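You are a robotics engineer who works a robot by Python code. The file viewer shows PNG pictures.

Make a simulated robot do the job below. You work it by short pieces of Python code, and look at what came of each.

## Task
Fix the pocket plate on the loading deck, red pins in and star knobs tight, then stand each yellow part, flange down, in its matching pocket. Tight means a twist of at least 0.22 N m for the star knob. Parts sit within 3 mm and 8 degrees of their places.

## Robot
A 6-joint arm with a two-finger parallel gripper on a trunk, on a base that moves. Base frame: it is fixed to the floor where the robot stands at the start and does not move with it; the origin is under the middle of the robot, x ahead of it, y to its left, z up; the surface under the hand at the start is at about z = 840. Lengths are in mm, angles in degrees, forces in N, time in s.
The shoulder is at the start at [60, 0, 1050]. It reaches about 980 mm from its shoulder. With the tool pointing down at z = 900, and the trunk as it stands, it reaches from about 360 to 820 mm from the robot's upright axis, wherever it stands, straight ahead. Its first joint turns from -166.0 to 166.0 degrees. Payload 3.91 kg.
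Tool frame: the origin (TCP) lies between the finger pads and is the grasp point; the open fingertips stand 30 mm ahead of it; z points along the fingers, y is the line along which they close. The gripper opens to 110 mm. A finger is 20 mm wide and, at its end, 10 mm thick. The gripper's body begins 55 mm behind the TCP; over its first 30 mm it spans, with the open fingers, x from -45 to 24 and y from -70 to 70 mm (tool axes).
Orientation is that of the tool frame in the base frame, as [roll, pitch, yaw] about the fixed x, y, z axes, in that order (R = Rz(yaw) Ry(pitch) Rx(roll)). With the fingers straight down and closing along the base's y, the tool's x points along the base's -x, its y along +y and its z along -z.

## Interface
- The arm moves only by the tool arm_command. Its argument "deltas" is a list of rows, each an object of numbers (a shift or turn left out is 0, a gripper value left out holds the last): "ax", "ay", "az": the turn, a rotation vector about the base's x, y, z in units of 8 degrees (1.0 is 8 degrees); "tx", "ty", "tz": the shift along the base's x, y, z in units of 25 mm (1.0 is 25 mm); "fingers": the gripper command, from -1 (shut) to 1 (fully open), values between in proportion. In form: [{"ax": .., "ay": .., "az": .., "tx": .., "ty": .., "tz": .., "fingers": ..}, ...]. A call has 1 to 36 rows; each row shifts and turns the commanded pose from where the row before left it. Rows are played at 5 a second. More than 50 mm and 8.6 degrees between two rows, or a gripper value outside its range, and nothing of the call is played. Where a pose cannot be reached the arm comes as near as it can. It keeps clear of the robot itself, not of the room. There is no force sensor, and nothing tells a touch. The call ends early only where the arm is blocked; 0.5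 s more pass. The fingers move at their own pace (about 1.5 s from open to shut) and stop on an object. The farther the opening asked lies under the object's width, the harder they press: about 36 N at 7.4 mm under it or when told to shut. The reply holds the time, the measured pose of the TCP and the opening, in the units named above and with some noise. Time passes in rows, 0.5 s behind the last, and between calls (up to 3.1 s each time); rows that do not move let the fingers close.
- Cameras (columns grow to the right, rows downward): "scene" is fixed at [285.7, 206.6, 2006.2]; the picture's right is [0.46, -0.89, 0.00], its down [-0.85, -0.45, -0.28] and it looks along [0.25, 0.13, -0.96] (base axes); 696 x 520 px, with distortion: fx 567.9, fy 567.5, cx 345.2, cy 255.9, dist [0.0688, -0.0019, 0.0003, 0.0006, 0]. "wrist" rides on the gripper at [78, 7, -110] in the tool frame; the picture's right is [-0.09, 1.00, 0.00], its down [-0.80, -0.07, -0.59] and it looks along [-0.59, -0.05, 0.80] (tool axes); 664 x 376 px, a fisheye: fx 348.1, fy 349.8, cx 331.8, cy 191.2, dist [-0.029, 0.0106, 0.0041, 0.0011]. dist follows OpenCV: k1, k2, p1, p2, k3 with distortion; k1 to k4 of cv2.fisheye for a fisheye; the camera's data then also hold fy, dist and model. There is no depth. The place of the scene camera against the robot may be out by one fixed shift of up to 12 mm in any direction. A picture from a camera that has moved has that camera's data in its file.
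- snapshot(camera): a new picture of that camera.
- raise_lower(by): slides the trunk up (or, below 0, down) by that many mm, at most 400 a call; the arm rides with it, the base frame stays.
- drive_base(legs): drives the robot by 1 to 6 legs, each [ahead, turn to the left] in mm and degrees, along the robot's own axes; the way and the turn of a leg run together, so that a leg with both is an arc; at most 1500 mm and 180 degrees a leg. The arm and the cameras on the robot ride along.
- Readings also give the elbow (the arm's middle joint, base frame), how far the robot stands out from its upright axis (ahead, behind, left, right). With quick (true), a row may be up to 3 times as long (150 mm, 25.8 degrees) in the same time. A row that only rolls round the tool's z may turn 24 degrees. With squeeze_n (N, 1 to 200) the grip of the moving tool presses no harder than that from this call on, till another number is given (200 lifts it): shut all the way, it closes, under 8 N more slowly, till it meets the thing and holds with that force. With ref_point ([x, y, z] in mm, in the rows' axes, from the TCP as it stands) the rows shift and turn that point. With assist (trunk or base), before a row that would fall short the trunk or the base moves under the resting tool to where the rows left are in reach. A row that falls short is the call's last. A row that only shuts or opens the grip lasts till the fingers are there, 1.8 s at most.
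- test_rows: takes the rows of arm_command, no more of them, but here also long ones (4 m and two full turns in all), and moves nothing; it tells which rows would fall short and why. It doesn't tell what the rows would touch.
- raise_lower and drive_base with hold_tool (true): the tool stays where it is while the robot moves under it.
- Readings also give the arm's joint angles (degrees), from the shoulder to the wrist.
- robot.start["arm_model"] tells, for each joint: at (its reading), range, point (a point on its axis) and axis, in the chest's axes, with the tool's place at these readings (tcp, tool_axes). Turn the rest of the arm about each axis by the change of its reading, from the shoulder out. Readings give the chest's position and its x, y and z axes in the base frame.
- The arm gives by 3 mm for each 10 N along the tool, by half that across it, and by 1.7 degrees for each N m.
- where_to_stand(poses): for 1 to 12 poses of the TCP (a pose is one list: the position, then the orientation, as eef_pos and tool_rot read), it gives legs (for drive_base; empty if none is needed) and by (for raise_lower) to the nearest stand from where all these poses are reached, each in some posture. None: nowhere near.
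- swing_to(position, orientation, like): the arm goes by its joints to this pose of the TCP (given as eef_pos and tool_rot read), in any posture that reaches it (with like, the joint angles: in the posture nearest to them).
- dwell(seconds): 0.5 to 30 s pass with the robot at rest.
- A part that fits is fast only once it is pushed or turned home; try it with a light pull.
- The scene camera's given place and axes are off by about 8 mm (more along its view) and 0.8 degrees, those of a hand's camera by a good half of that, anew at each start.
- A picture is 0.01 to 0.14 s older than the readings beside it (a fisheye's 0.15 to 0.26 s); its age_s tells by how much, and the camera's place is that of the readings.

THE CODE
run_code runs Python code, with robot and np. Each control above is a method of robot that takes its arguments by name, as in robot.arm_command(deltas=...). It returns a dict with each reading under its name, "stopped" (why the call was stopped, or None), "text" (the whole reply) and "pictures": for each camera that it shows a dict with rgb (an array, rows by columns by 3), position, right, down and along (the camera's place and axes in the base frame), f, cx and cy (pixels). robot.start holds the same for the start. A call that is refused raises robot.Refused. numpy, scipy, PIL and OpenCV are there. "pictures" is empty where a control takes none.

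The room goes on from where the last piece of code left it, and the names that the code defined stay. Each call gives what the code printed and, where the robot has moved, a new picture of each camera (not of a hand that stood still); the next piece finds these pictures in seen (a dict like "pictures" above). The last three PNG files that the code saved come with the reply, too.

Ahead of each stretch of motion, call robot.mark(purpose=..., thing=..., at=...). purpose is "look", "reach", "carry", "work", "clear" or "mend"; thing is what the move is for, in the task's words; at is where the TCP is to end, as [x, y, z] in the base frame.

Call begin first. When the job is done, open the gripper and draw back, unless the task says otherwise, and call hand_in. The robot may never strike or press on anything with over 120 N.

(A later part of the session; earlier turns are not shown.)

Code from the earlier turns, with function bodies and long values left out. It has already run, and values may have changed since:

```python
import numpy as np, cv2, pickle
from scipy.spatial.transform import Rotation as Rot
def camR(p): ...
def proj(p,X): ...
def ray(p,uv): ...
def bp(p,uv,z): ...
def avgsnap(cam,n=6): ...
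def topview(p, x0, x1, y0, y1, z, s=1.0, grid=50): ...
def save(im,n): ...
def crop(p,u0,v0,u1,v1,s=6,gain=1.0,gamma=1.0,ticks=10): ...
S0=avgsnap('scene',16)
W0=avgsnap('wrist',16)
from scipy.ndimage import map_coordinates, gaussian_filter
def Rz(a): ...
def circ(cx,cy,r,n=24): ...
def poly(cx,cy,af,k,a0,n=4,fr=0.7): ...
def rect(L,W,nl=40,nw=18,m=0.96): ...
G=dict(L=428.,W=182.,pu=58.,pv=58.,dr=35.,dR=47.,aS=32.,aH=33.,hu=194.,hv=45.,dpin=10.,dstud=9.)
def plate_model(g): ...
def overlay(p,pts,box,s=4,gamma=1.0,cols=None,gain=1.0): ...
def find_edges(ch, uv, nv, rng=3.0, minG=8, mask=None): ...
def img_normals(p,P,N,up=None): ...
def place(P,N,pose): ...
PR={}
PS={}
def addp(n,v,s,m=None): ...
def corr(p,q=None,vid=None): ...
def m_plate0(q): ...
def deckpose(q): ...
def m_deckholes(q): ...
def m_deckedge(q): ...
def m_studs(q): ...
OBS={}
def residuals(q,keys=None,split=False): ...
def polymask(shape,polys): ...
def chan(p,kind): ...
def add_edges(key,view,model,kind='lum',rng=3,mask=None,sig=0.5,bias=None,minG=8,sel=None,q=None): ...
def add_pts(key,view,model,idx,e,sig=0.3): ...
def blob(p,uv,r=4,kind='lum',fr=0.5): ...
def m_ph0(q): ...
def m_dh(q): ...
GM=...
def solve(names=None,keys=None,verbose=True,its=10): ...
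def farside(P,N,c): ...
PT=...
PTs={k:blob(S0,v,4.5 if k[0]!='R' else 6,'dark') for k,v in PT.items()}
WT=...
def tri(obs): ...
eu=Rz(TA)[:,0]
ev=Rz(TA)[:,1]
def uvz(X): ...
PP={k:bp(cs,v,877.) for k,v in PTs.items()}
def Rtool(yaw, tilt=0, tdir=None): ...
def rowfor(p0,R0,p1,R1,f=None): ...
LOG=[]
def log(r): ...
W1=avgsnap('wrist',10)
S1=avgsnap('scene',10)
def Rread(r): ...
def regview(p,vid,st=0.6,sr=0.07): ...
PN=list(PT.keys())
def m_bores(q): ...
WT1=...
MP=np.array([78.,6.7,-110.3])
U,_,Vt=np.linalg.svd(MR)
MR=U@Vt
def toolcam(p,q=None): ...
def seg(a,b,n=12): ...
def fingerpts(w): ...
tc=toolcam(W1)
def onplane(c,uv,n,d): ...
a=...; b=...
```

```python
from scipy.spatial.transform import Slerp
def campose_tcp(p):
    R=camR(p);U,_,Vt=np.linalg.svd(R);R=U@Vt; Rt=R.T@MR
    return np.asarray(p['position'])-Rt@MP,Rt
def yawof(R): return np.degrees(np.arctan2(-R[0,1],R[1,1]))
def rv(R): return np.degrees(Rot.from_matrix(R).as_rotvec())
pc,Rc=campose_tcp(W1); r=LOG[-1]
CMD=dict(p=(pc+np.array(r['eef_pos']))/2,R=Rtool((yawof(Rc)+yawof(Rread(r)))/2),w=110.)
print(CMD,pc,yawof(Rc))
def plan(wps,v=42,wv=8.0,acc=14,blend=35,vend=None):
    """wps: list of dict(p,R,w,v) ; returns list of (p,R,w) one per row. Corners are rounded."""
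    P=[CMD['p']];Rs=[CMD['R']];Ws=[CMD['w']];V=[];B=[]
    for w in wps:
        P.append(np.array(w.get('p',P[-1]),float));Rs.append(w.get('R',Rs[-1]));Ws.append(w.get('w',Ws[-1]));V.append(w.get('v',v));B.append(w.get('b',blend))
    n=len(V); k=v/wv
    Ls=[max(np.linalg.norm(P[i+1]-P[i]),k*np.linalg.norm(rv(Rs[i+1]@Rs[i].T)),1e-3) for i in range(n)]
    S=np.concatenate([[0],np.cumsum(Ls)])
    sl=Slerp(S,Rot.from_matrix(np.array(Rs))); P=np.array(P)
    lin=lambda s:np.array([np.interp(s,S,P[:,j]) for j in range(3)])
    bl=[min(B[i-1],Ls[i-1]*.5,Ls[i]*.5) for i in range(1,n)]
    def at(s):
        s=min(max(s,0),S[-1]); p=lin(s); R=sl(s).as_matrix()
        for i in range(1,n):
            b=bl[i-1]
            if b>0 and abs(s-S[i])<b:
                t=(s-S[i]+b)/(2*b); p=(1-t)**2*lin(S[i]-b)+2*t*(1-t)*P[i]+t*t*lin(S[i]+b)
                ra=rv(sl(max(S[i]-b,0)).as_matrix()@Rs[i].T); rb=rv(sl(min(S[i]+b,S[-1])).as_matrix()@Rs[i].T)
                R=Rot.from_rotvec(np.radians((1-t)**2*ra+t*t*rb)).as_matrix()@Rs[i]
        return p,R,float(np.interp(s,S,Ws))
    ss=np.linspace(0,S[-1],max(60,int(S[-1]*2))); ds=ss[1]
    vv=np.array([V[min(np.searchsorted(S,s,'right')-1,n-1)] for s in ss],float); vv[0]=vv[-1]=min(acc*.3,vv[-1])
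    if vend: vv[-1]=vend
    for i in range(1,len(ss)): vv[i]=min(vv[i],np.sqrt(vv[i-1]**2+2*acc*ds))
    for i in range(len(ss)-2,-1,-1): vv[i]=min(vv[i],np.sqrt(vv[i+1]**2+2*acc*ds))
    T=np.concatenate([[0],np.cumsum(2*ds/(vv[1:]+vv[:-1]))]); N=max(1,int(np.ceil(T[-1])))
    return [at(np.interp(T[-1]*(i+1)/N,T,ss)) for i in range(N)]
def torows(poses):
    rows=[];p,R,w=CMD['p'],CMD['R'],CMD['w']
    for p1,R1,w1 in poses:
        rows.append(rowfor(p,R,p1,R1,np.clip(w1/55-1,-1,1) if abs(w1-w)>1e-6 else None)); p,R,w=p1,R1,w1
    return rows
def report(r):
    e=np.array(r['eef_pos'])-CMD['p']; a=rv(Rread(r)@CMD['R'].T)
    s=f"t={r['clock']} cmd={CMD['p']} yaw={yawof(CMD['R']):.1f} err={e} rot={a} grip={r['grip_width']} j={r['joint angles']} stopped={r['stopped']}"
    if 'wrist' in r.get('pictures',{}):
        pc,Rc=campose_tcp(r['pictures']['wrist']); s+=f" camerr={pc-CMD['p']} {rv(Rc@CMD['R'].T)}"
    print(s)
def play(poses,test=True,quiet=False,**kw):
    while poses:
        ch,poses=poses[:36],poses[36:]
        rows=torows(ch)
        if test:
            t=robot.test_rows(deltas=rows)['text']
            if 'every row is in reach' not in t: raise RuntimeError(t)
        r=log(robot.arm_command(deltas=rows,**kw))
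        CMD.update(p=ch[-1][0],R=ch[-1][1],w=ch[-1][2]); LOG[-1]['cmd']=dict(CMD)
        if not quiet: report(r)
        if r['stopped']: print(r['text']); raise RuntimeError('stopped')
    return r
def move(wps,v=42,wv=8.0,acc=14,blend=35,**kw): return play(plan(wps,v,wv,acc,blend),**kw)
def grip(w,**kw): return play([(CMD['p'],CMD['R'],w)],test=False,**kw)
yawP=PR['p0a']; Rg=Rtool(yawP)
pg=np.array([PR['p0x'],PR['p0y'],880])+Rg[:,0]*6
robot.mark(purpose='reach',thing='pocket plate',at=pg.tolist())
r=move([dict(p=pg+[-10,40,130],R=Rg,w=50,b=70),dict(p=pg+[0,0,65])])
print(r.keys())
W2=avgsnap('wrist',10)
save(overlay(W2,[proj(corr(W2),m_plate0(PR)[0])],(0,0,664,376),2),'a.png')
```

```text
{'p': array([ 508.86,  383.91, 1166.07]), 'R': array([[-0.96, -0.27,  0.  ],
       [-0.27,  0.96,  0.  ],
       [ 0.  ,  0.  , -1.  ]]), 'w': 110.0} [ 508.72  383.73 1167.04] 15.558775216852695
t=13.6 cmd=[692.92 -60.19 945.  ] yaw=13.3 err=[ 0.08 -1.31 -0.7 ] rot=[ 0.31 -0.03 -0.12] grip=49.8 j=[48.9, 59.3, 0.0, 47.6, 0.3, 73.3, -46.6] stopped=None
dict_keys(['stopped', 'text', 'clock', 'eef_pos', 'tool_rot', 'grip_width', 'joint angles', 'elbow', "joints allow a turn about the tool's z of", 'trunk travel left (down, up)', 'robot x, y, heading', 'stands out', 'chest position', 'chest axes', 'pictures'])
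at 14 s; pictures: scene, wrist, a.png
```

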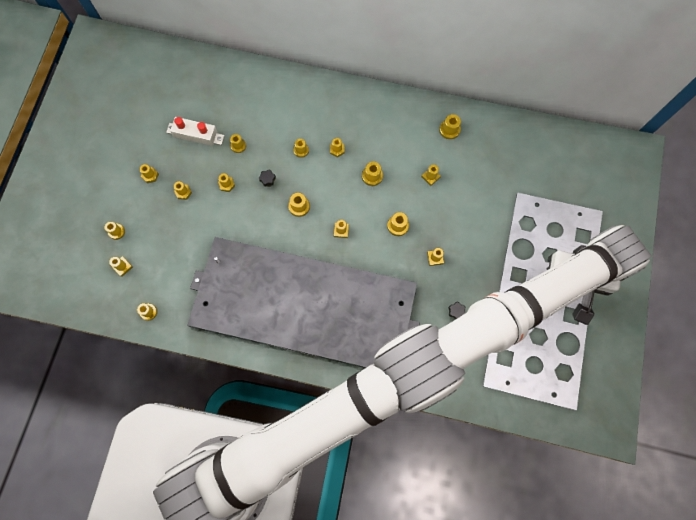

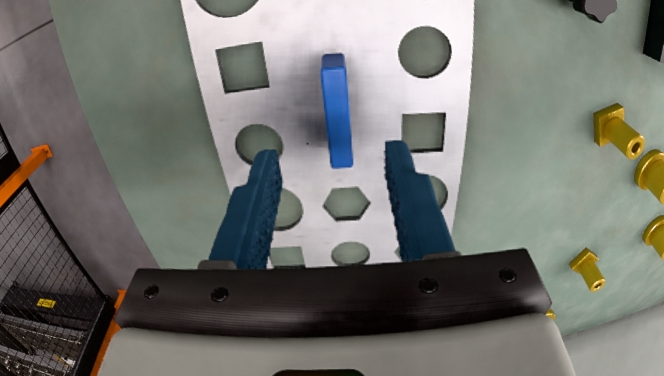

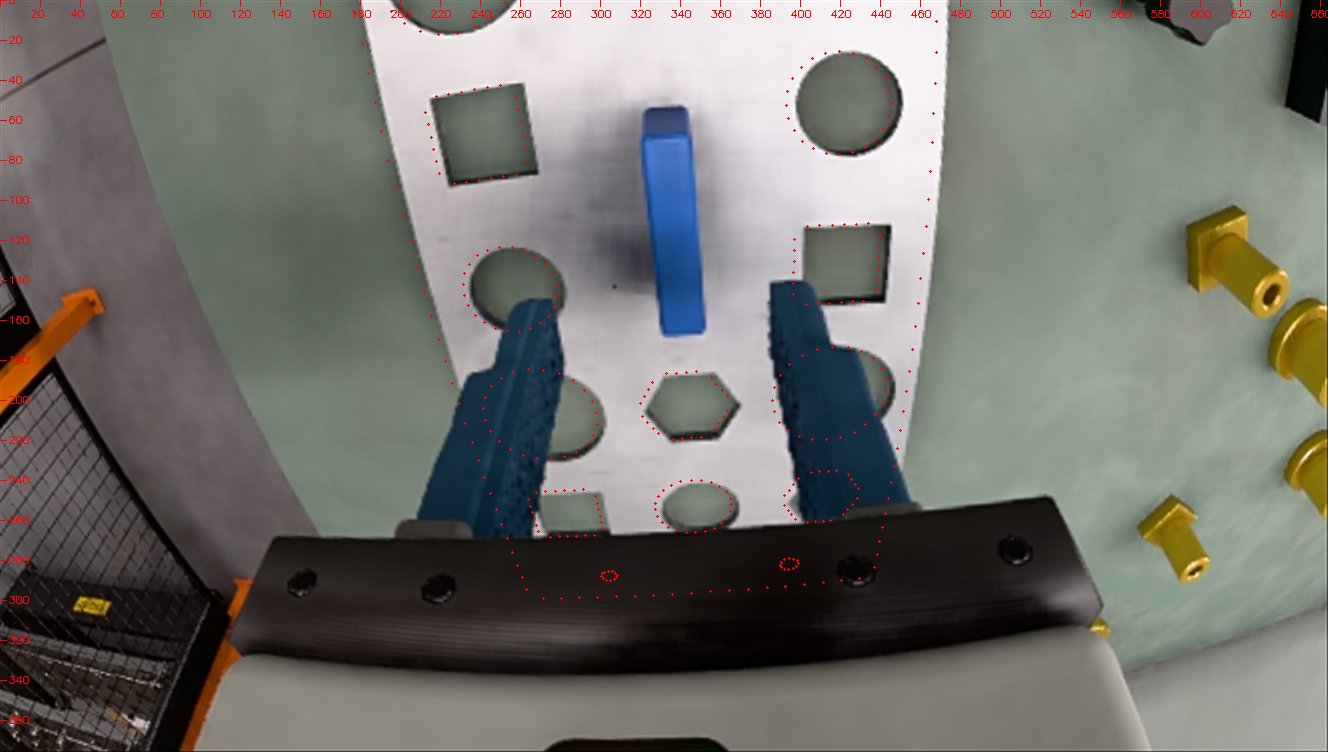

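```python
from scipy.ndimage import binary_dilation, binary_opening
BODY=polymask(GM.shape,[[(95,376),(104,300),(132,264),(330,262),(470,250),(528,244),(558,300),(580,376)]])
def gmask(p,d=4):
    im=gaussian_filter(np.asarray(p['rgb'],np.float32),(0.7,0.7,0))
    b=(im[...,2]>im[...,0]*1.35+4)
    return binary_dilation(binary_opening(b,iterations=1),iterations=d)|BODY
def ymask(p,d=3):
    im=gaussian_filter(np.asarray(p['rgb'],np.float32),(0.7,0.7,0))
    return binary_dilation((im[...,0]>im[...,2]*1.4+10),iterations=d)
regview(W2,'v2')
pc,Rc=campose_tcp(W2); print(pc-CMD['p'],rv(Rc@CMD['R'].T))
M2=gmask(W2)|polymask(GM.shape,[[(195,255),(240,255),(240,270),(195,270)],[(420,247),(465,247),(465,262),(420,262)]])
add_edges('w2p',W2,m_plate0,mask=M2,bias='w_b',rng=7,minG=12); solve(['v2_tx','v2_ty','v2_tz','v2_rx','v2_ry','v2_rz'],['w2p'])
add_pts('w2b',W2,m_bores,[PN.index('S3'),PN.index('S4')],[blob(W2,(635.5,146),6,'dark'),blob(W2,(597,285),3,'dark')],0.5)
for it in range(2):
    add_edges('w2p',W2,m_plate0,mask=M2,bias='w_b',rng=3,minG=12)
    solve(verbose=[k for k in PR if k[:2] not in PN] if it else False)
```

```text
[0.13 0.03 0.41] [ 0.41 -0.09 -0.13]
v2_tx=0.85(0.18)  v2_ty=-2.39(0.24)  v2_tz=-1.36(0.15)  v2_rx=-0.14(0.05)  v2_ry=0.07(0.05)  v2_rz=-0.08(0.03)
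{'w2p': (193, 0.27)}
L=419.55(0.70)  W=180.01(0.32)  pu=57.91(0.10)  pv=57.96(0.10)  dr=34.92(0.12)  dR=46.97(0.16)  aS=31.19(0.12)  aH=33.18(0.15)  hu=191.76(0.32)  hv=44.93(0.12)  dpin=9.42(0.26)  dstud=8.03(0.27)  s_tx=6.87(2.59)  s_rx=0.81(0.10)  w_tx=2.43(2.20)  w_rx=0.15(0.06)  s_ty=-1.67(3.03)  s_ry=-0.43(0.08)  w_ty=-2.53(2.21)  w_ry=0.23(0.08)  s_tz=15.04(2.55)  s_rz=-0.37(0.10)  w_tz=-2.69(2.13)  w_rz=0.26(0.09)  s_b=0.03(0.03)  w_b=0.05(0.03)  s_bd=0.37(0.15)  w_bd=0.10(0.18)  zt=840.99(2.16)  th=3.19(0.94)  p0x=694.26(2.37)  p0y=-56.10(2.40)  p0a=13.40(0.10)  dx=450.22(2.20)  dy=371.81(2.18)  da=104.13(0.10)  dh=19.04(1.02)  dL=429.93(0.82)  dW=189.91(0.52)  ddia=9.00(3.00)  sh=24.30(0.65)  v0_tx=0.21(0.50)  v0_rx=0.08(0.05)  v0_ty=0.62(0.51)  v0_ry=-0.10(0.05)  v0_tz=0.63(0.44)  v0_rz=-0.00(0.04)  v1_tx=-0.35(0.57)  v1_rx=-0.07(0.05)  v1_ty=0.06(0.56)  v1_ry=0.03(0.05)  v1_tz=-0.36(0.45)  v1_rz=0.04(0.04)  hH=34.92(1.36)  hr=33.76(1.43)  hS=40.49(1.02)  hR=38.62(1.14)  v2_tx=0.13(0.51)  v2_rx=-0.05(0.06)  v2_ty=-0.65(0.51)  v2_ry=0.04(0.05)  v2_tz=-0.25(0.45)  v2_rz=-0.03(0.05)
{'s0dh': (4, 0.04), 'w0dh': (2, 0.06), 's0st': (4, 0.11), 'w0st': (2, 0.06), 's0p': (548, 0.11), 'w0p': (514, 0.19), 's0de': (36, 1.02), 's0de2': (40, 0.19), 'w0de': (30, 0.13), 'w0de2': (16, 0.2), 's0b': (32, 0.04), 'w0b': (14, 0.06), 'w1b': (26, 0.14), 'w1dh': (2, 0.05), 'w1st': (2, 0.16), 'w1p': (529, 0.13), 'w1de': (46, 0.49), 'w2p': (188, 0.19), 'w2b': (4, 0.16)}
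at 14 s; pictures: none, as the robot has not moved
```

```python
for k,v in dict(L=420,W=180,pu=58,pv=58,hu=192,hv=45,dL=430,dW=190).items(): PS[k]=(v,0.08 if k in('pu','pv') else 0.25)
addp('fx1',1,8);addp('fx2',-17.5,8);addp('fz',29.7,0.6)
def toolview(p):
    o=dict(p); o.update(position=MP,right=MR[0],down=MR[1],along=MR[2]); o.pop('vid',None); return o
def mk_f(w): return lambda q:np.array([[q['fx1'],-w/2,q['fz']],[q['fx1'],w/2,q['fz']],[q['fx2'],-w/2,q['fz']],[q['fx2'],w/2,q['fz']]])
add_pts('f1',toolview(W1),mk_f(110),range(4),[(217.7,154.7),(446.3,137.3),(226.8,186),(443.5,171)],0.7)
solve(verbose=[k for k in PR if k[:2] not in PN and k[0]!='v' and k not in G],its=3)
tc=toolcam(W2); print(tc['position'])
def m_handle(q,pose):
    h=q['hh'];a=q['hl']/2;b=q['hw']/2
    return place(np.array([[-a,b,h],[-a,-b,h],[a,b,h],[a,-b,h],[-a,b,0],[-a,-b,0]]),np.zeros((6,3)),pose)[0]
addp('hh',33,8);addp('hl',66,10);addp('hw',12,4)
mh0=lambda q:m_handle(q,[q['p0x'],q['p0y'],q['zt']+q['th'],q['p0a']])
add_pts('h2',W2,mh0,range(6),[(346,66.5),(320.7,68),(353,166.5),(331,168),(343.5,52.5),(322,53.7)],1.0)
add_pts('h1',W1,mh0,[1,3,0,2,4],[(44.5,120),(55.5,151),(48.5,118.5),(60,150.5),(59,110)],1.0)
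solve(['hh','hl','hw'],['h2','h1'])
del OBS['h2'],OBS['h1']
save(overlay(W2,[proj(tc,mk_f(50)(PR)),proj(corr(W2),mh0(PR))],(230,40,440,200),6,gamma=0.7),'a.png')
```

```text
s_tx=7.62(1.74)  s_rx=0.79(0.10)  w_tx=1.66(0.32)  w_rx=0.16(0.06)  s_ty=-1.48(2.75)  s_ry=-0.44(0.08)  w_ty=-2.25(1.67)  w_ry=0.25(0.07)  s_tz=14.73(1.11)  s_rz=-0.40(0.08)  w_tz=-2.18(1.33)  w_rz=0.23(0.08)  s_b=0.03(0.03)  w_b=0.06(0.03)  s_bd=0.39(0.13)  w_bd=0.15(0.14)  zt=840.55(1.19)  th=3.14(0.92)  p0x=695.00(2.04)  p0y=-57.03(0.61)  p0a=13.37(0.09)  dx=450.98(1.96)  dy=371.30(0.61)  da=104.10(0.09)  dh=18.98(1.00)  dL=430.06(0.22)  dW=190.00(0.21)  ddia=9.00(3.00)  sh=24.40(0.63)  hH=34.93(1.35)  hr=33.77(1.42)  hS=40.48(1.00)  hR=38.64(1.12)  fx1=3.84(2.03)  fx2=-15.00(2.04)  fz=29.67(0.58)
{'s0dh': (4, 0.03), 'w0dh': (2, 0.06), 's0st': (4, 0.12), 'w0st': (2, 0.05), 's0p': (548, 0.11), 'w0p': (514, 0.19), 's0de': (36, 1.03), 's0de2': (40, 0.18), 'w0de': (30, 0.13), 'w0de2': (16, 0.19), 's0b': (32, 0.04), 'w0b': (14, 0.06), 'w1b': (26, 0.14), 'w1dh': (2, 0.05), 'w1st': (2, 0.15), 'w1p': (529, 0.13), 'w1de': (46, 0.49), 'w2p': (188, 0.19), 'w2b': (4, 0.16), 'f1': (8, 0.22)}
[  80.95    8.62 -110.72]
hh=32.55(0.61)  hl=62.81(0.52)  hw=13.29(0.51)
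{'h2': (12, 0.55), 'h1': (10, 0.73)}
at 14 s; pictures: a.png
```

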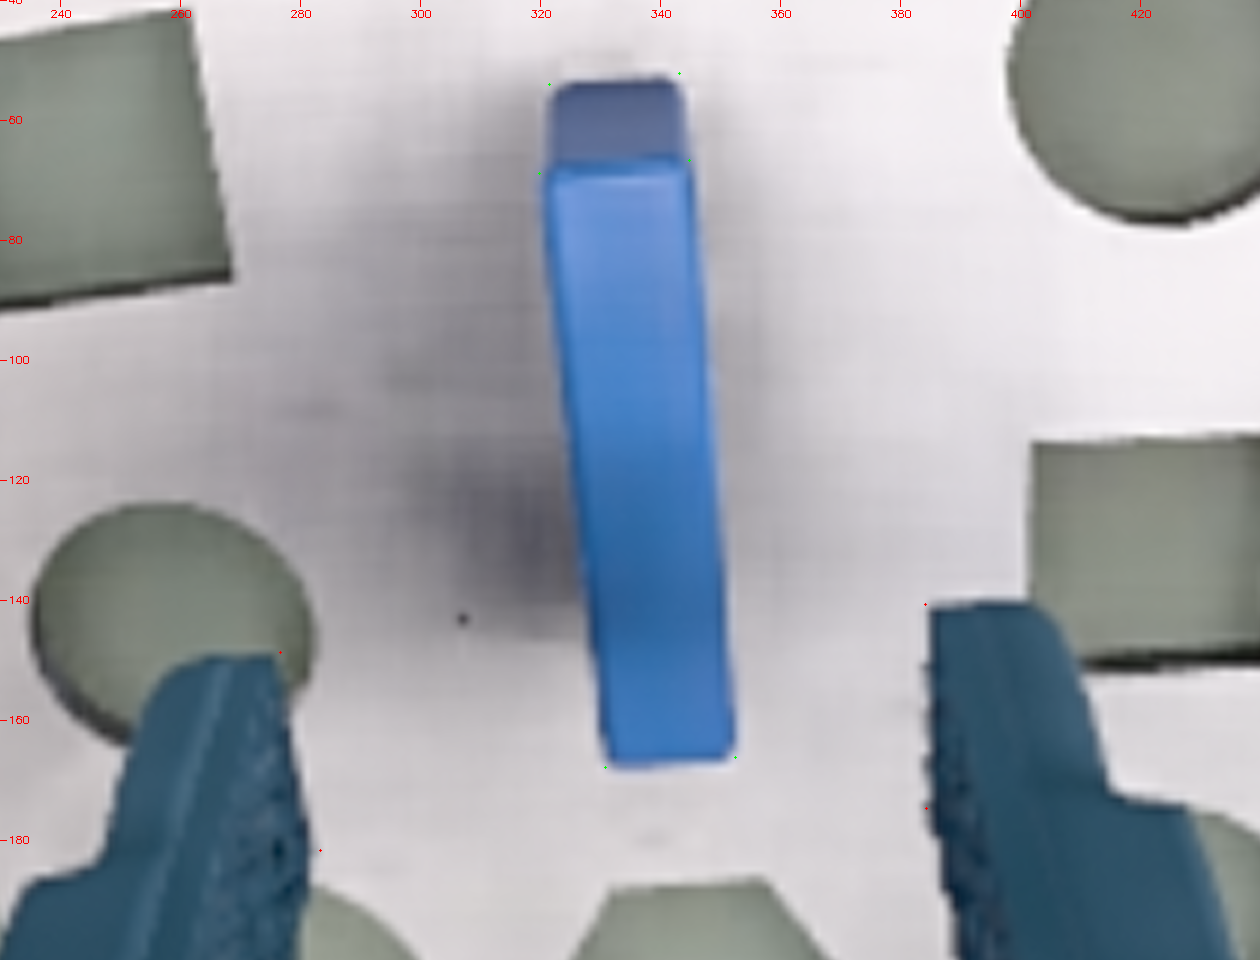

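```python
Rg=Rtool(PR['p0a']+0.1)
pg=np.array([PR['p0x'],PR['p0y']+0.5,881])+Rg[:,0]*4
robot.mark(purpose='reach',thing='pocket plate',at=pg.tolist())
ps=plan([dict(p=pg,R=Rg,w=26)],v=22,acc=8)
ps.append((pg,Rg,0.))
r=play(ps)
print(r['text'])
W3=avgsnap('wrist',10)
pc,Rc=campose_tcp(W3); print(pc-CMD['p'],rv(Rc@CMD['R'].T))
save(overlay(W3,[proj(corr(W3),m_plate0(PR)[0])],(0,0,664,376),2),'a.png')
```

```text
t=16.2 cmd=[691.11 -57.46 881.  ] yaw=13.5 err=[ 0.99 -1.04  0.1 ] rot=[-0.   -0.   -0.07] grip=14.0 j=[48.7, 62.2, 0.0, 51.9, 0.0, 65.9, -46.5] stopped=None
clock: 16.2
eef_pos: [692.1, -58.5, 881.1]
tool_rot: [-180.0, 0.0, -166.6]
grip_width: 14.0
joint angles: [48.7, 62.2, 0.0, 51.9, 0.0, 65.9, -46.5]
elbow: [395.0, 134.9, 1203.6]
joints allow a turn about the tool's z of: [210.0, -120.0]
trunk travel left (down, up): [-475.0, 135.0]
robot x, y, heading: [31.1, 322.7, 15.5]
stands out: [594.0, 260.0, 263.0, 601.0]
chest position: [27.3, 321.9, 1049.4]
chest axes: [[0.9635, 0.2678, -0.0002], [-0.2678, 0.9635, 0.0001], [0.0002, 0.0, 1.0]]
[-0.64 -0.6   0.37] [ 0.15  0.04 -0.15]
at 16 s; pictures: scene, wrist, a.png
```

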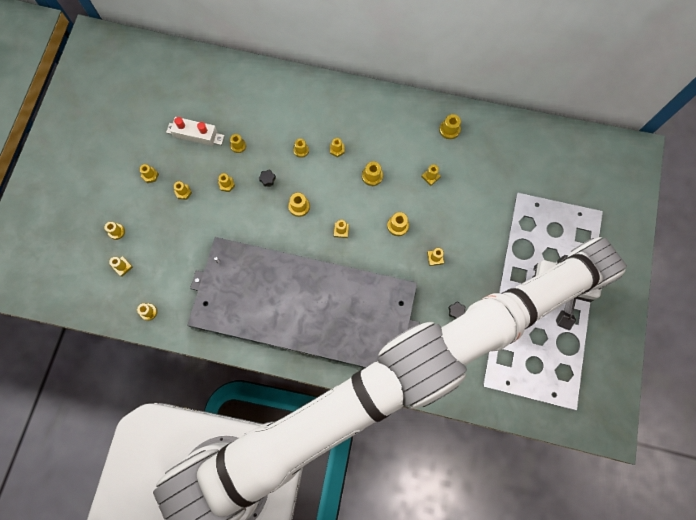

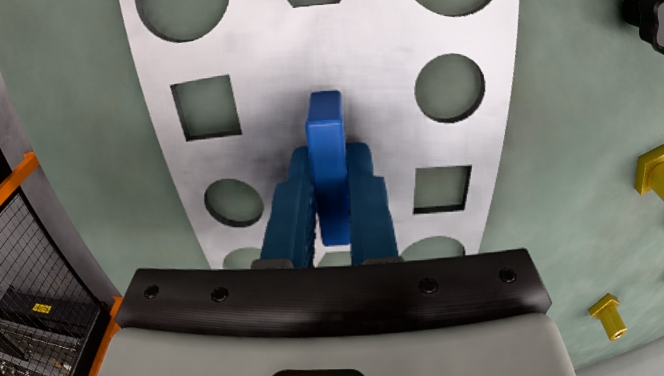

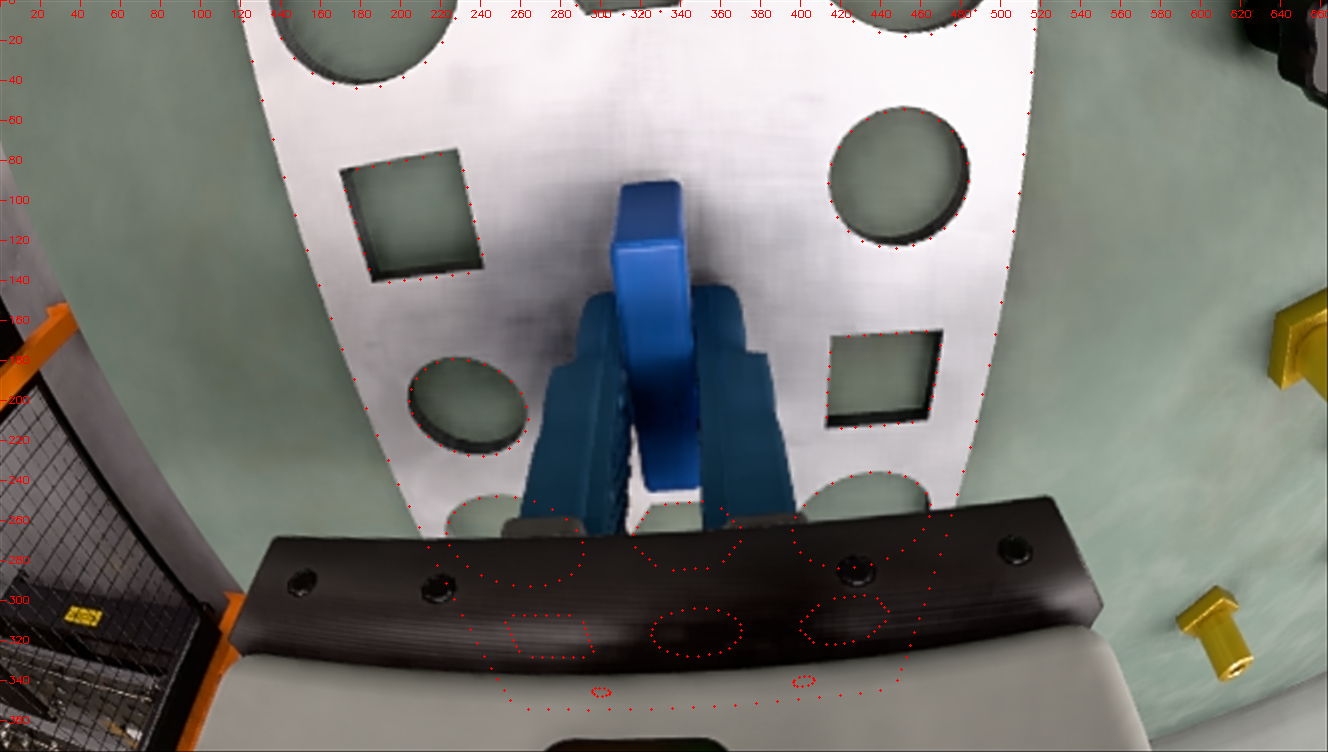

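```python
regview(W3,'v3'); S3v=avgsnap('scene',6)
def W(u,v,z): return u*eu+v*ev+np.array([0,0,z])
Rd=Rtool(PR['da'])
pd=np.array([PR['dx'],PR['dy'],900])+Rd[:,0]*4
robot.mark(purpose='carry',thing='pocket plate',at=pd.tolist())
r=move([dict(p=pg+[0,0,70],v=20,b=30),dict(p=W(655,71,965),R=Rd)],v=34,wv=7,acc=8)
W4=avgsnap('wrist',10); S4=avgsnap('scene',10)
pc,Rc=campose_tcp(W4); print(pc-CMD['p'],rv(Rc@CMD['R'].T))
c=corr(W4)
save(overlay(W4,[proj(c,m_deckedge(PR)[0]),proj(c,m_deckholes(PR)[0]),proj(c,m_studs(PR)),proj(c,m_bores(PR))],(0,0,664,376),2),'a.png')
```

```text
t=21.3 cmd=[617.57 229.51 965.  ] yaw=104.1 err=[ 0.53 -0.31  1.2 ] rot=[ 0.  -0.  -0.3] grip=14.0 j=[27.1, 30.1, 0.0, 99.3, 0.0, 50.5, -115.4] stopped=None
[-0.37  0.49  0.29] [-0.02  0.08 -0.26]
at 21 s; pictures: scene, wrist, a.png
```

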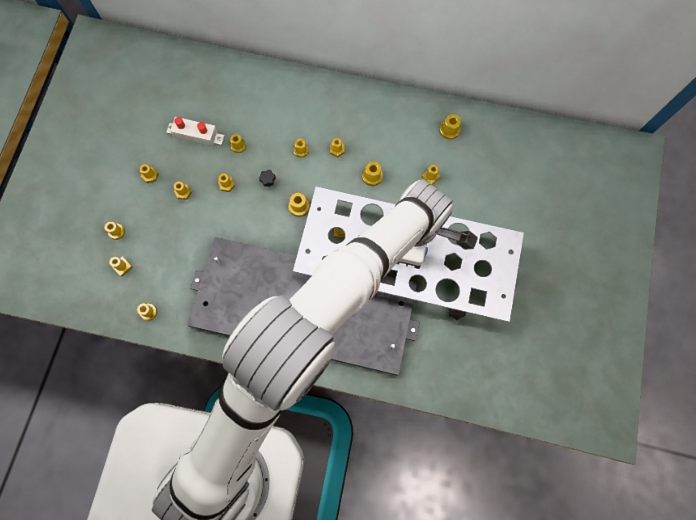

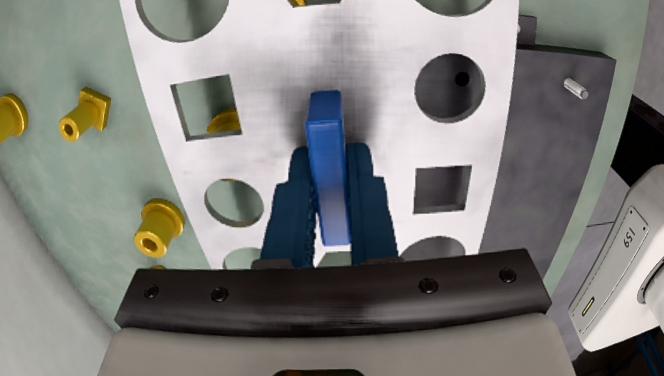

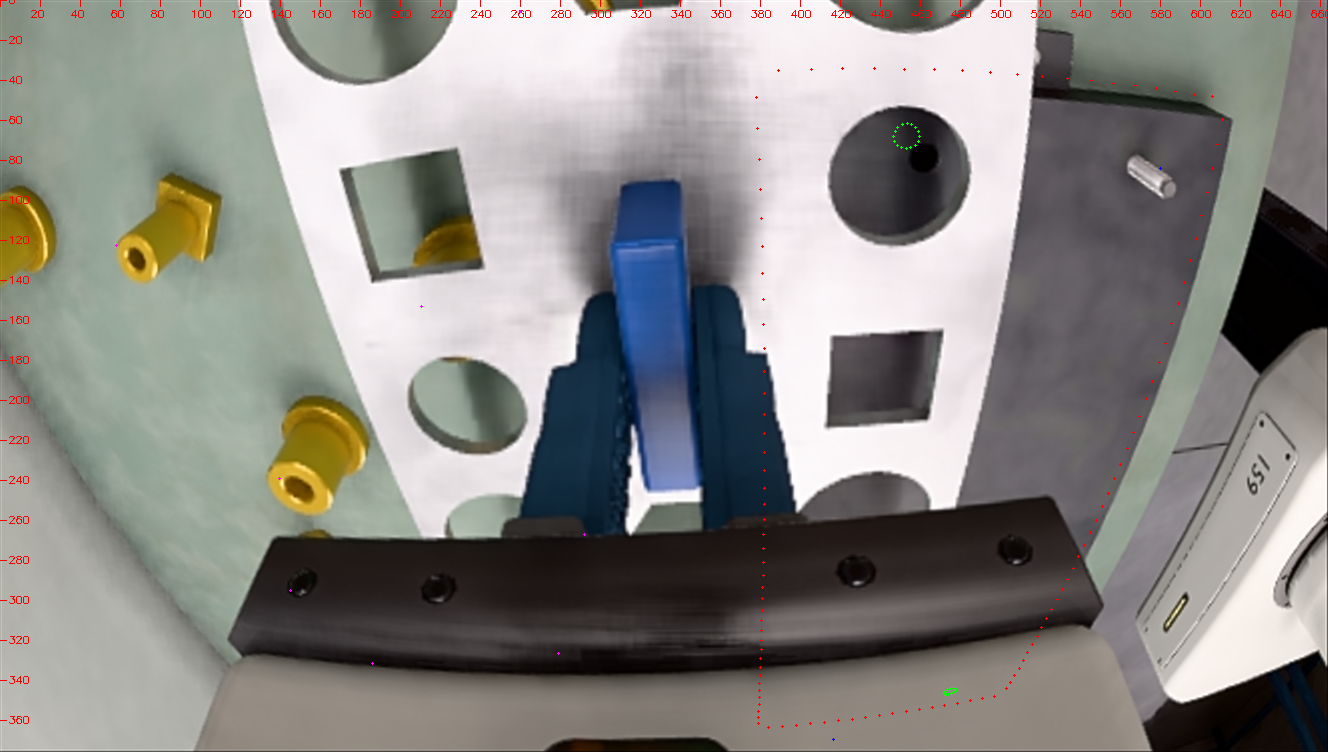

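```python
for a in 'xyz': PS['w_t'+a]=(0,8); PS['s_t'+a]=(0,12)
PS['th']=(5,0.7)
regview(W4,'v4')
add_pts('w4dh',W4,m_dh,[1],[blob(W4,(461.5,78.7),10,'dark')],0.3)
add_pts('w4st',W4,m_studs,[1],[(584.2,94.5)],0.7)
add_pts('w4b',W4,m_bores,[PN.index('S4'),PN.index('R3')],[blob(W4,(67.7,129),7,'dark'),blob(W4,(148.5,244.5),11,'dark')],0.6)
short=lambda:[k for k in PR if k[:2] not in PN and k not in G]
solve(verbose=False,its=3)
M3=gmask(W3)|polymask(GM.shape,[[(248,255),(296,255),(296,270),(248,270)],[(358,253),(406,253),(406,266),(358,266)],[(305,85),(345,85),(352,250),(315,250)]])
# held plate, full pose
def addpose(n,X,yaw):
    for a,v in zip('xyz',X): addp(n+a,v,20)
    addp(n+'a',yaw,5);addp(n+'rx',0,2);addp(n+'ry',0,2)
def poseRt(q,n): return Rz(q[n+'a'])@Rot.from_rotvec(np.radians([q[n+'rx'],q[n+'ry'],0])).as_matrix(),np.array([q[n+a] for a in 'xyz'])
def mk_plate(n):
    def f(q):
        P,N,I=plate_model(q);R,t=poseRt(q,n);return P@R.T+t,N@R.T
    return f
pn=lambda n:[n+k for k in('x','y','z','a','rx','ry')]
pc,Rc=campose_tcp(W4)
addpose('p4',pc+Rc@np.array([1.5,0,38]),yawof(Rc)); m_p4=mk_plate('p4')
add_edges('w4p',W4,m_p4,mask=M3,bias='w_b',rng=8,minG=12); solve(pn('p4'),['w4p'])
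add_edges('w4p',W4,m_p4,mask=M3,bias='w_b',rng=3,minG=12); solve(pn('p4'),['w4p'])
c=corr(W4)
save(overlay(W4,[proj(c,m_deckedge(PR)[0]),proj(c,m_deckholes(PR)[0]),proj(c,m_studs(PR)),proj(c,m_bores(PR)),proj(c,m_p4(PR)[0])],(0,0,664,376),2),'a.png')
save(overlay(S4,[proj(corr(S4),m_p4(PR)[0])],(280,170,540,340),5),'b.png')
print({k:round(PR[k],2) for k in short()})
```

```text
p4x=618.22(0.05)  p4y=226.32(0.04)  p4z=928.87(0.06)  p4a=103.79(0.03)  p4rx=0.08(0.07)  p4ry=-0.01(0.06)
{'w4p': (168, 0.2)}
p4x=618.24(0.05)  p4y=226.32(0.04)  p4z=928.89(0.06)  p4a=103.80(0.03)  p4rx=0.09(0.07)  p4ry=0.00(0.06)
{'w4p': (168, 0.19)}
{'s_tx': np.float64(5.13), 's_rx': np.float64(0.78), 'w_tx': np.float64(1.25), 'w_rx': np.float64(0.17), 's_ty': np.float64(4.89), 's_ry': np.float64(-0.45), 'w_ty': np.float64(-7.94), 'w_ry': np.float64(0.31), 's_tz': np.float64(13.08), 's_rz': np.float64(-0.44), 'w_tz': np.float64(-6.54), 'w_rz': np.float64(0.2), 's_b': np.float64(0.03), 'w_b': np.float64(0.06), 's_bd': np.float64(0.39), 'w_bd': np.float64(0.12), 'zt': np.float64(838.75), 'th': np.float64(4.92), 'p0x': np.float64(687.87), 'p0y': np.float64(-58.21), 'p0a': np.float64(13.32), 'dx': np.float64(444.23), 'dy': np.float64(370.27), 'da': np.float64(104.06), 'dh': np.float64(20.69), 'dL': np.float64(430.05), 'dW': np.float64(189.98), 'ddia': np.float64(9.0), 'sh': np.float64(24.29), 'v0_tx': np.float64(0.22), 'v0_rx': np.float64(0.06), 'v0_ty': np.float64(-0.0), 'v0_ry': np.float64(-0.1), 'v0_tz': np.float64(0.52), 'v0_rz': np.float64(-0.0), 'v1_tx': np.float64(-0.2), 'v1_rx': np.float64(-0.04), 'v1_ty': np.float64(0.84), 'v1_ry': np.float64(0.03), 'v1_tz': np.float64(-0.57), 'v1_rz': np.float64(0.06), 'hH': np.float64(36.37), 'hr': np.float64(35.12), 'hS': np.float64(42.17), 'hR': np.float64(40.05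), 'v2_tx': np.float64(0.02), 'v2_rx': np.float64(-0.04), 'v2_ty': np.float64(-0.47), 'v2_ry': np.float64(0.05), 'v2_tz': np.float64(-0.49), 'v2_rz': np.float64(-0.03), 'fx1': np.float64(10.96), 'fx2': np.float64(-7.9), 'fz': np.float64(29.62), 'hh': np.float64(33.0), 'hl': np.float64(66.0), 'hw': np.float64(12.0), 'v3_tx': np.float64(0.0), 'v3_rx': np.float64(0.0), 'v3_ty': np.float64(0.0), 'v3_ry': np.float64(0.0), 'v3_tz': np.float64(0.0), 'v3_rz': np.float64(0.0), 'v4_tx': np.float64(0.02), 'v4_rx': np.float64(0.0), 'v4_ty': np.float64(-0.33), 'v4_ry': np.float64(-0.01), 'v4_tz': np.float64(0.62), 'v4_rz': np.float64(-0.01), 'p4x': np.float64(618.24), 'p4y': np.float64(226.32), 'p4z': np.float64(928.89), 'p4a': np.float64(103.8), 'p4rx': np.float64(0.09), 'p4ry': np.float64(0.0)}
at 21 s; pictures: a.png, b.png
```

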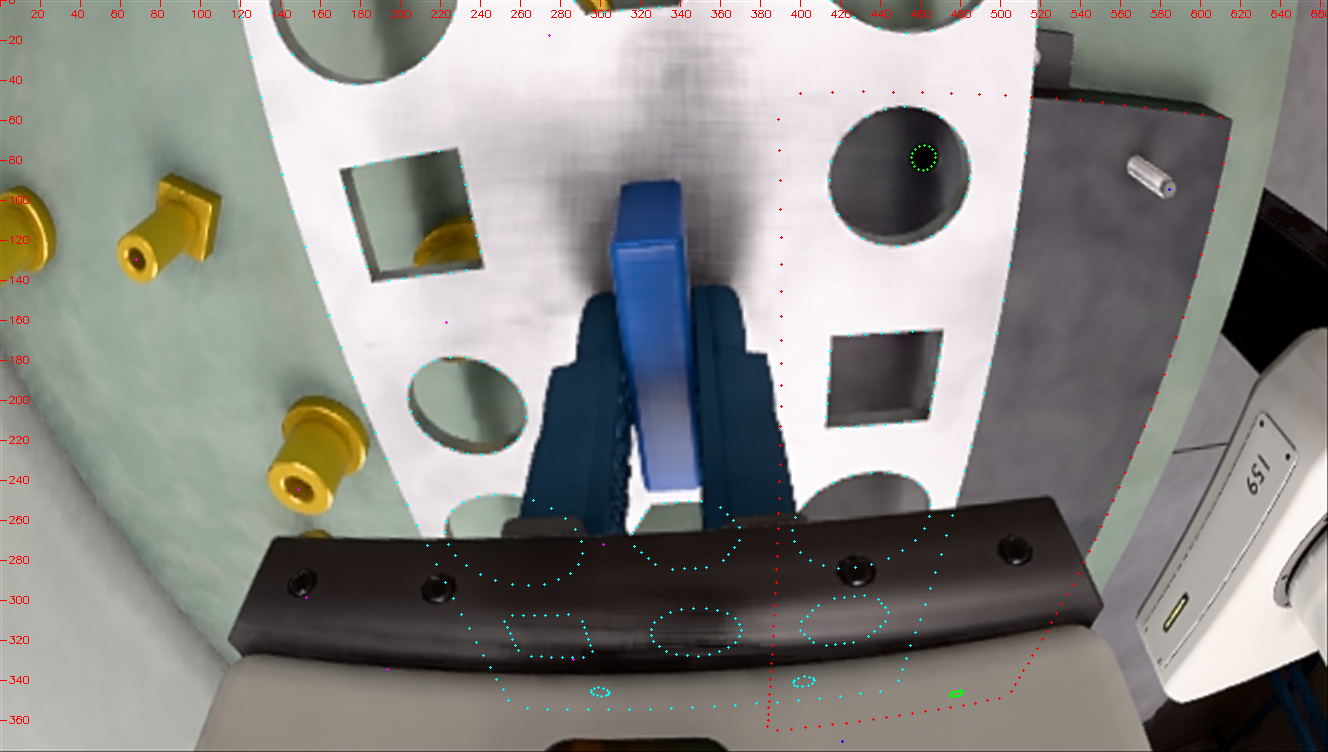

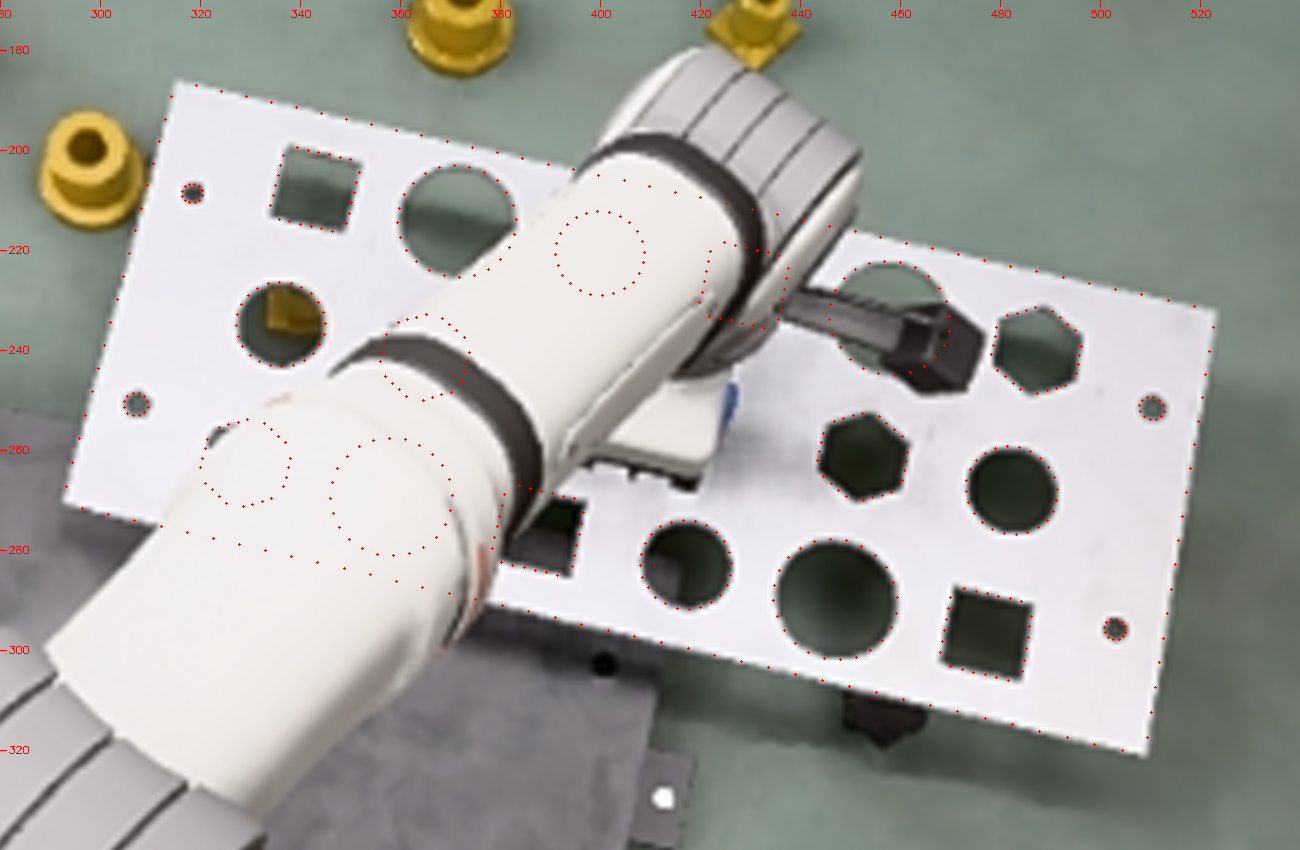

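```python
SM4=polymask(S4['rgb'].shape,[[(280,300),(328,250),(345,240),(395,200),(415,175),(455,195),(452,215),(440,224),(470,228),(479,240),(473,251),(455,248),(435,238),(430,255),(423,270),(385,272),(368,303),(330,340),(280,340)]])
add_edges('s4p',S4,m_p4,mask=SM4,bias='s_b',rng=2.5)
PM4=polymask(GM.shape,[[(100,0),(524,0),(520,50),(505,170),(484,260),(200,280)]])|BODY
add_edges('w4de',W4,m_deckedge,'dark',rng=3,minG=4,bias='w_bd',sel=farside,mask=PM4)
add_edges('w4de2',W4,m_deckedge,'lum',rng=3,minG=8,sel=lambda *a:~farside(*a),mask=PM4)
add_edges('w4h',W4,m_deckholes,'lum',rng=3,minG=3,mask=BODY)
PS['fx1']=(9.5,0.8);PS['fx2']=(-9.5,0.8)
del OBS['s0de']
solve(verbose=short(),its=4)
# plate in the tool frame
def tcp_of(view):
    pc,Rc=campose_tcp(view); v=view['vid']
    Rv=Rot.from_rotvec(np.radians([PR[v+'_r'+a] for a in 'xyz'])).as_matrix()
    cam=np.asarray(view['position'])+np.array([PR[v+'_t'+a] for a in 'xyz'])
    return cam-Rv@Rc@MP,Rv@Rc
pt,Rt=tcp_of(W4); Rp,tp=poseRt(PR,'p4')
print('tcp',pt,rv(Rt@CMD['R'].T),'cmd',CMD['p'],'plate in tool',Rt.T@(tp-pt),rv(Rp.T@Rt@np.diag([-1,1,-1])))
print('deck',deckpose(PR))
```

```text
s_tx=4.08(1.33)  s_rx=0.83(0.08)  w_tx=1.30(0.26)  w_rx=0.17(0.05)  s_ty=3.70(1.68)  s_ry=-0.49(0.07)  w_ty=-7.37(0.53)  w_ry=0.30(0.07)  s_tz=12.92(0.96)  s_rz=-0.40(0.08)  w_tz=-6.52(0.68)  w_rz=0.23(0.07)  s_b=0.09(0.02)  w_b=0.08(0.03)  s_bd=0.00(0.30)  w_bd=0.15(0.13)  zt=838.97(1.03)  th=4.92(0.67)  p0x=688.28(0.54)  p0y=-57.93(0.45)  p0a=13.35(0.08)  dx=444.36(0.53)  dy=370.54(0.45)  da=104.07(0.09)  dh=20.59(0.76)  dL=429.97(0.21)  dW=189.99(0.21)  ddia=10.76(0.19)  sh=24.29(0.49)  v0_tx=0.13(0.43)  v0_rx=0.07(0.05)  v0_ty=0.06(0.43)  v0_ry=-0.09(0.05)  v0_tz=0.57(0.38)  v0_rz=0.00(0.04)  v1_tx=-0.47(0.51)  v1_rx=-0.04(0.05)  v1_ty=1.01(0.41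)  v1_ry=0.04(0.05)  v1_tz=-0.62(0.37)  v1_rz=0.06(0.04)  hH=36.57(1.18)  hr=35.29(1.26)  hS=42.18(0.77)  hR=40.10(0.87)  v2_tx=-0.03(0.42)  v2_rx=-0.03(0.06)  v2_ty=-0.37(0.41)  v2_ry=0.06(0.05)  v2_tz=-0.54(0.37)  v2_rz=-0.02(0.04)  fx1=10.22(0.46)  fx2=-8.69(0.48)  fz=29.63(0.59)  hh=33.00(8.00)  hl=66.00(10.00)  hw=12.00(4.00)  v3_tx=0.00(0.60)  v3_rx=0.00(0.07)  v3_ty=0.00(0.60)  v3_ry=0.00(0.07)  v3_tz=0.00(0.60)  v3_rz=0.00(0.07)  v4_tx=0.43(0.49)  v4_rx=0.01(0.06)  v4_ty=-0.66(0.44)  v4_ry=-0.02(0.05)  v4_tz=0.66(0.37)  v4_rz=-0.02(0.04)  p4x=618.53(0.43)  p4y=226.45(0.42)  p4z=929.26(0.83)  p4a=103.83(0.09)  p4rx=0.07(0.08)  p4ry=-0.02(0.08)
{'s0dh': (4, 0.02), 'w0dh': (2, 0.06), 's0st': (4, 0.14), 'w0st': (2, 0.05), 's0p': (548, 0.12), 'w0p': (514, 0.19), 's0de2': (40, 0.17), 'w0de': (30, 0.12), 'w0de2': (16, 0.19), 's0b': (32, 0.05), 'w0b': (14, 0.06), 'w1b': (26, 0.14), 'w1dh': (2, 0.07), 'w1st': (2, 0.18), 'w1p': (529, 0.13), 'w1de': (46, 0.5), 'w2p': (188, 0.19), 'w2b': (4, 0.17), 'f1': (8, 0.36), 'w4dh': (2, 0.12), 'w4st': (2, 0.19), 'w4b': (4, 0.13), 'w4p': (168, 0.18), 's4p': (358, 0.15), 'w4de': (23, 0.09), 'w4de2': (9, 0.15), 'w4h': (16, 0.19)}
tcp [617.69 229.35 965.95] [-0.01  0.05 -0.28] cmd [617.57 229.51 965.  ] plate in tool [ 3.02 -0.16 36.69] [-0.01  0.02 -0.  ]
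deck [np.float64(444.35902241238784), np.float64(370.5442302338249), np.float64(859.5610900489183), np.float64(104.06889000522884)]
at 21 s; pictures: none, as the robot has not moved
```

```python
dz=(PR['zt']+PR['dh']+PR['sh']+4+5)-PR['p4z']
ph=CMD['p']+np.array([PR['dx']-PR['p4x'],PR['dy']-PR['p4y'],dz]); Rh=Rtool(yawof(CMD['R'])+0.18)
robot.mark(purpose='carry',thing='pocket plate',at=(ph-[0,0,28]).tolist())
r=move([dict(p=ph+[0,0,22],R=Rh,b=20),dict(p=ph,v=10)],v=32,acc=7)
W5=avgsnap('wrist',10); S5=avgsnap('scene',16); regview(W5,'v5')
pc,Rc=campose_tcp(W5); print(pc-CMD['p'],rv(Rc@CMD['R'].T))
addpose('p5',pc+Rc@np.array([3.02,-0.16,36.69]),yawof(Rc)); m_p5=mk_plate('p5')
save(overlay(S5,[proj(corr(S5),m_p5(PR)[0]),proj(corr(S5),m_studs(PR))],(175,215,435,390),5),'a.png')
save(overlay(W5,[proj(corr(W5),m_deckedge(PR)[0]),proj(corr(W5),m_bores(PR))],(0,0,664,376),2),'b.png')
```

```text
t=24.4 cmd=[443.39 373.6  928.59] yaw=104.3 err=[-1.79 -0.6   1.51] rot=[ 0.   -0.    0.02] grip=14.0 j=[9.9, 13.7, 0.0, 134.5, 0.0, 31.8, -98.6] stopped=None
[-3.02  0.63  2.07] [ 0.08  0.23 -0.13]
at 24 s; pictures: scene, wrist, a.png, b.png
```

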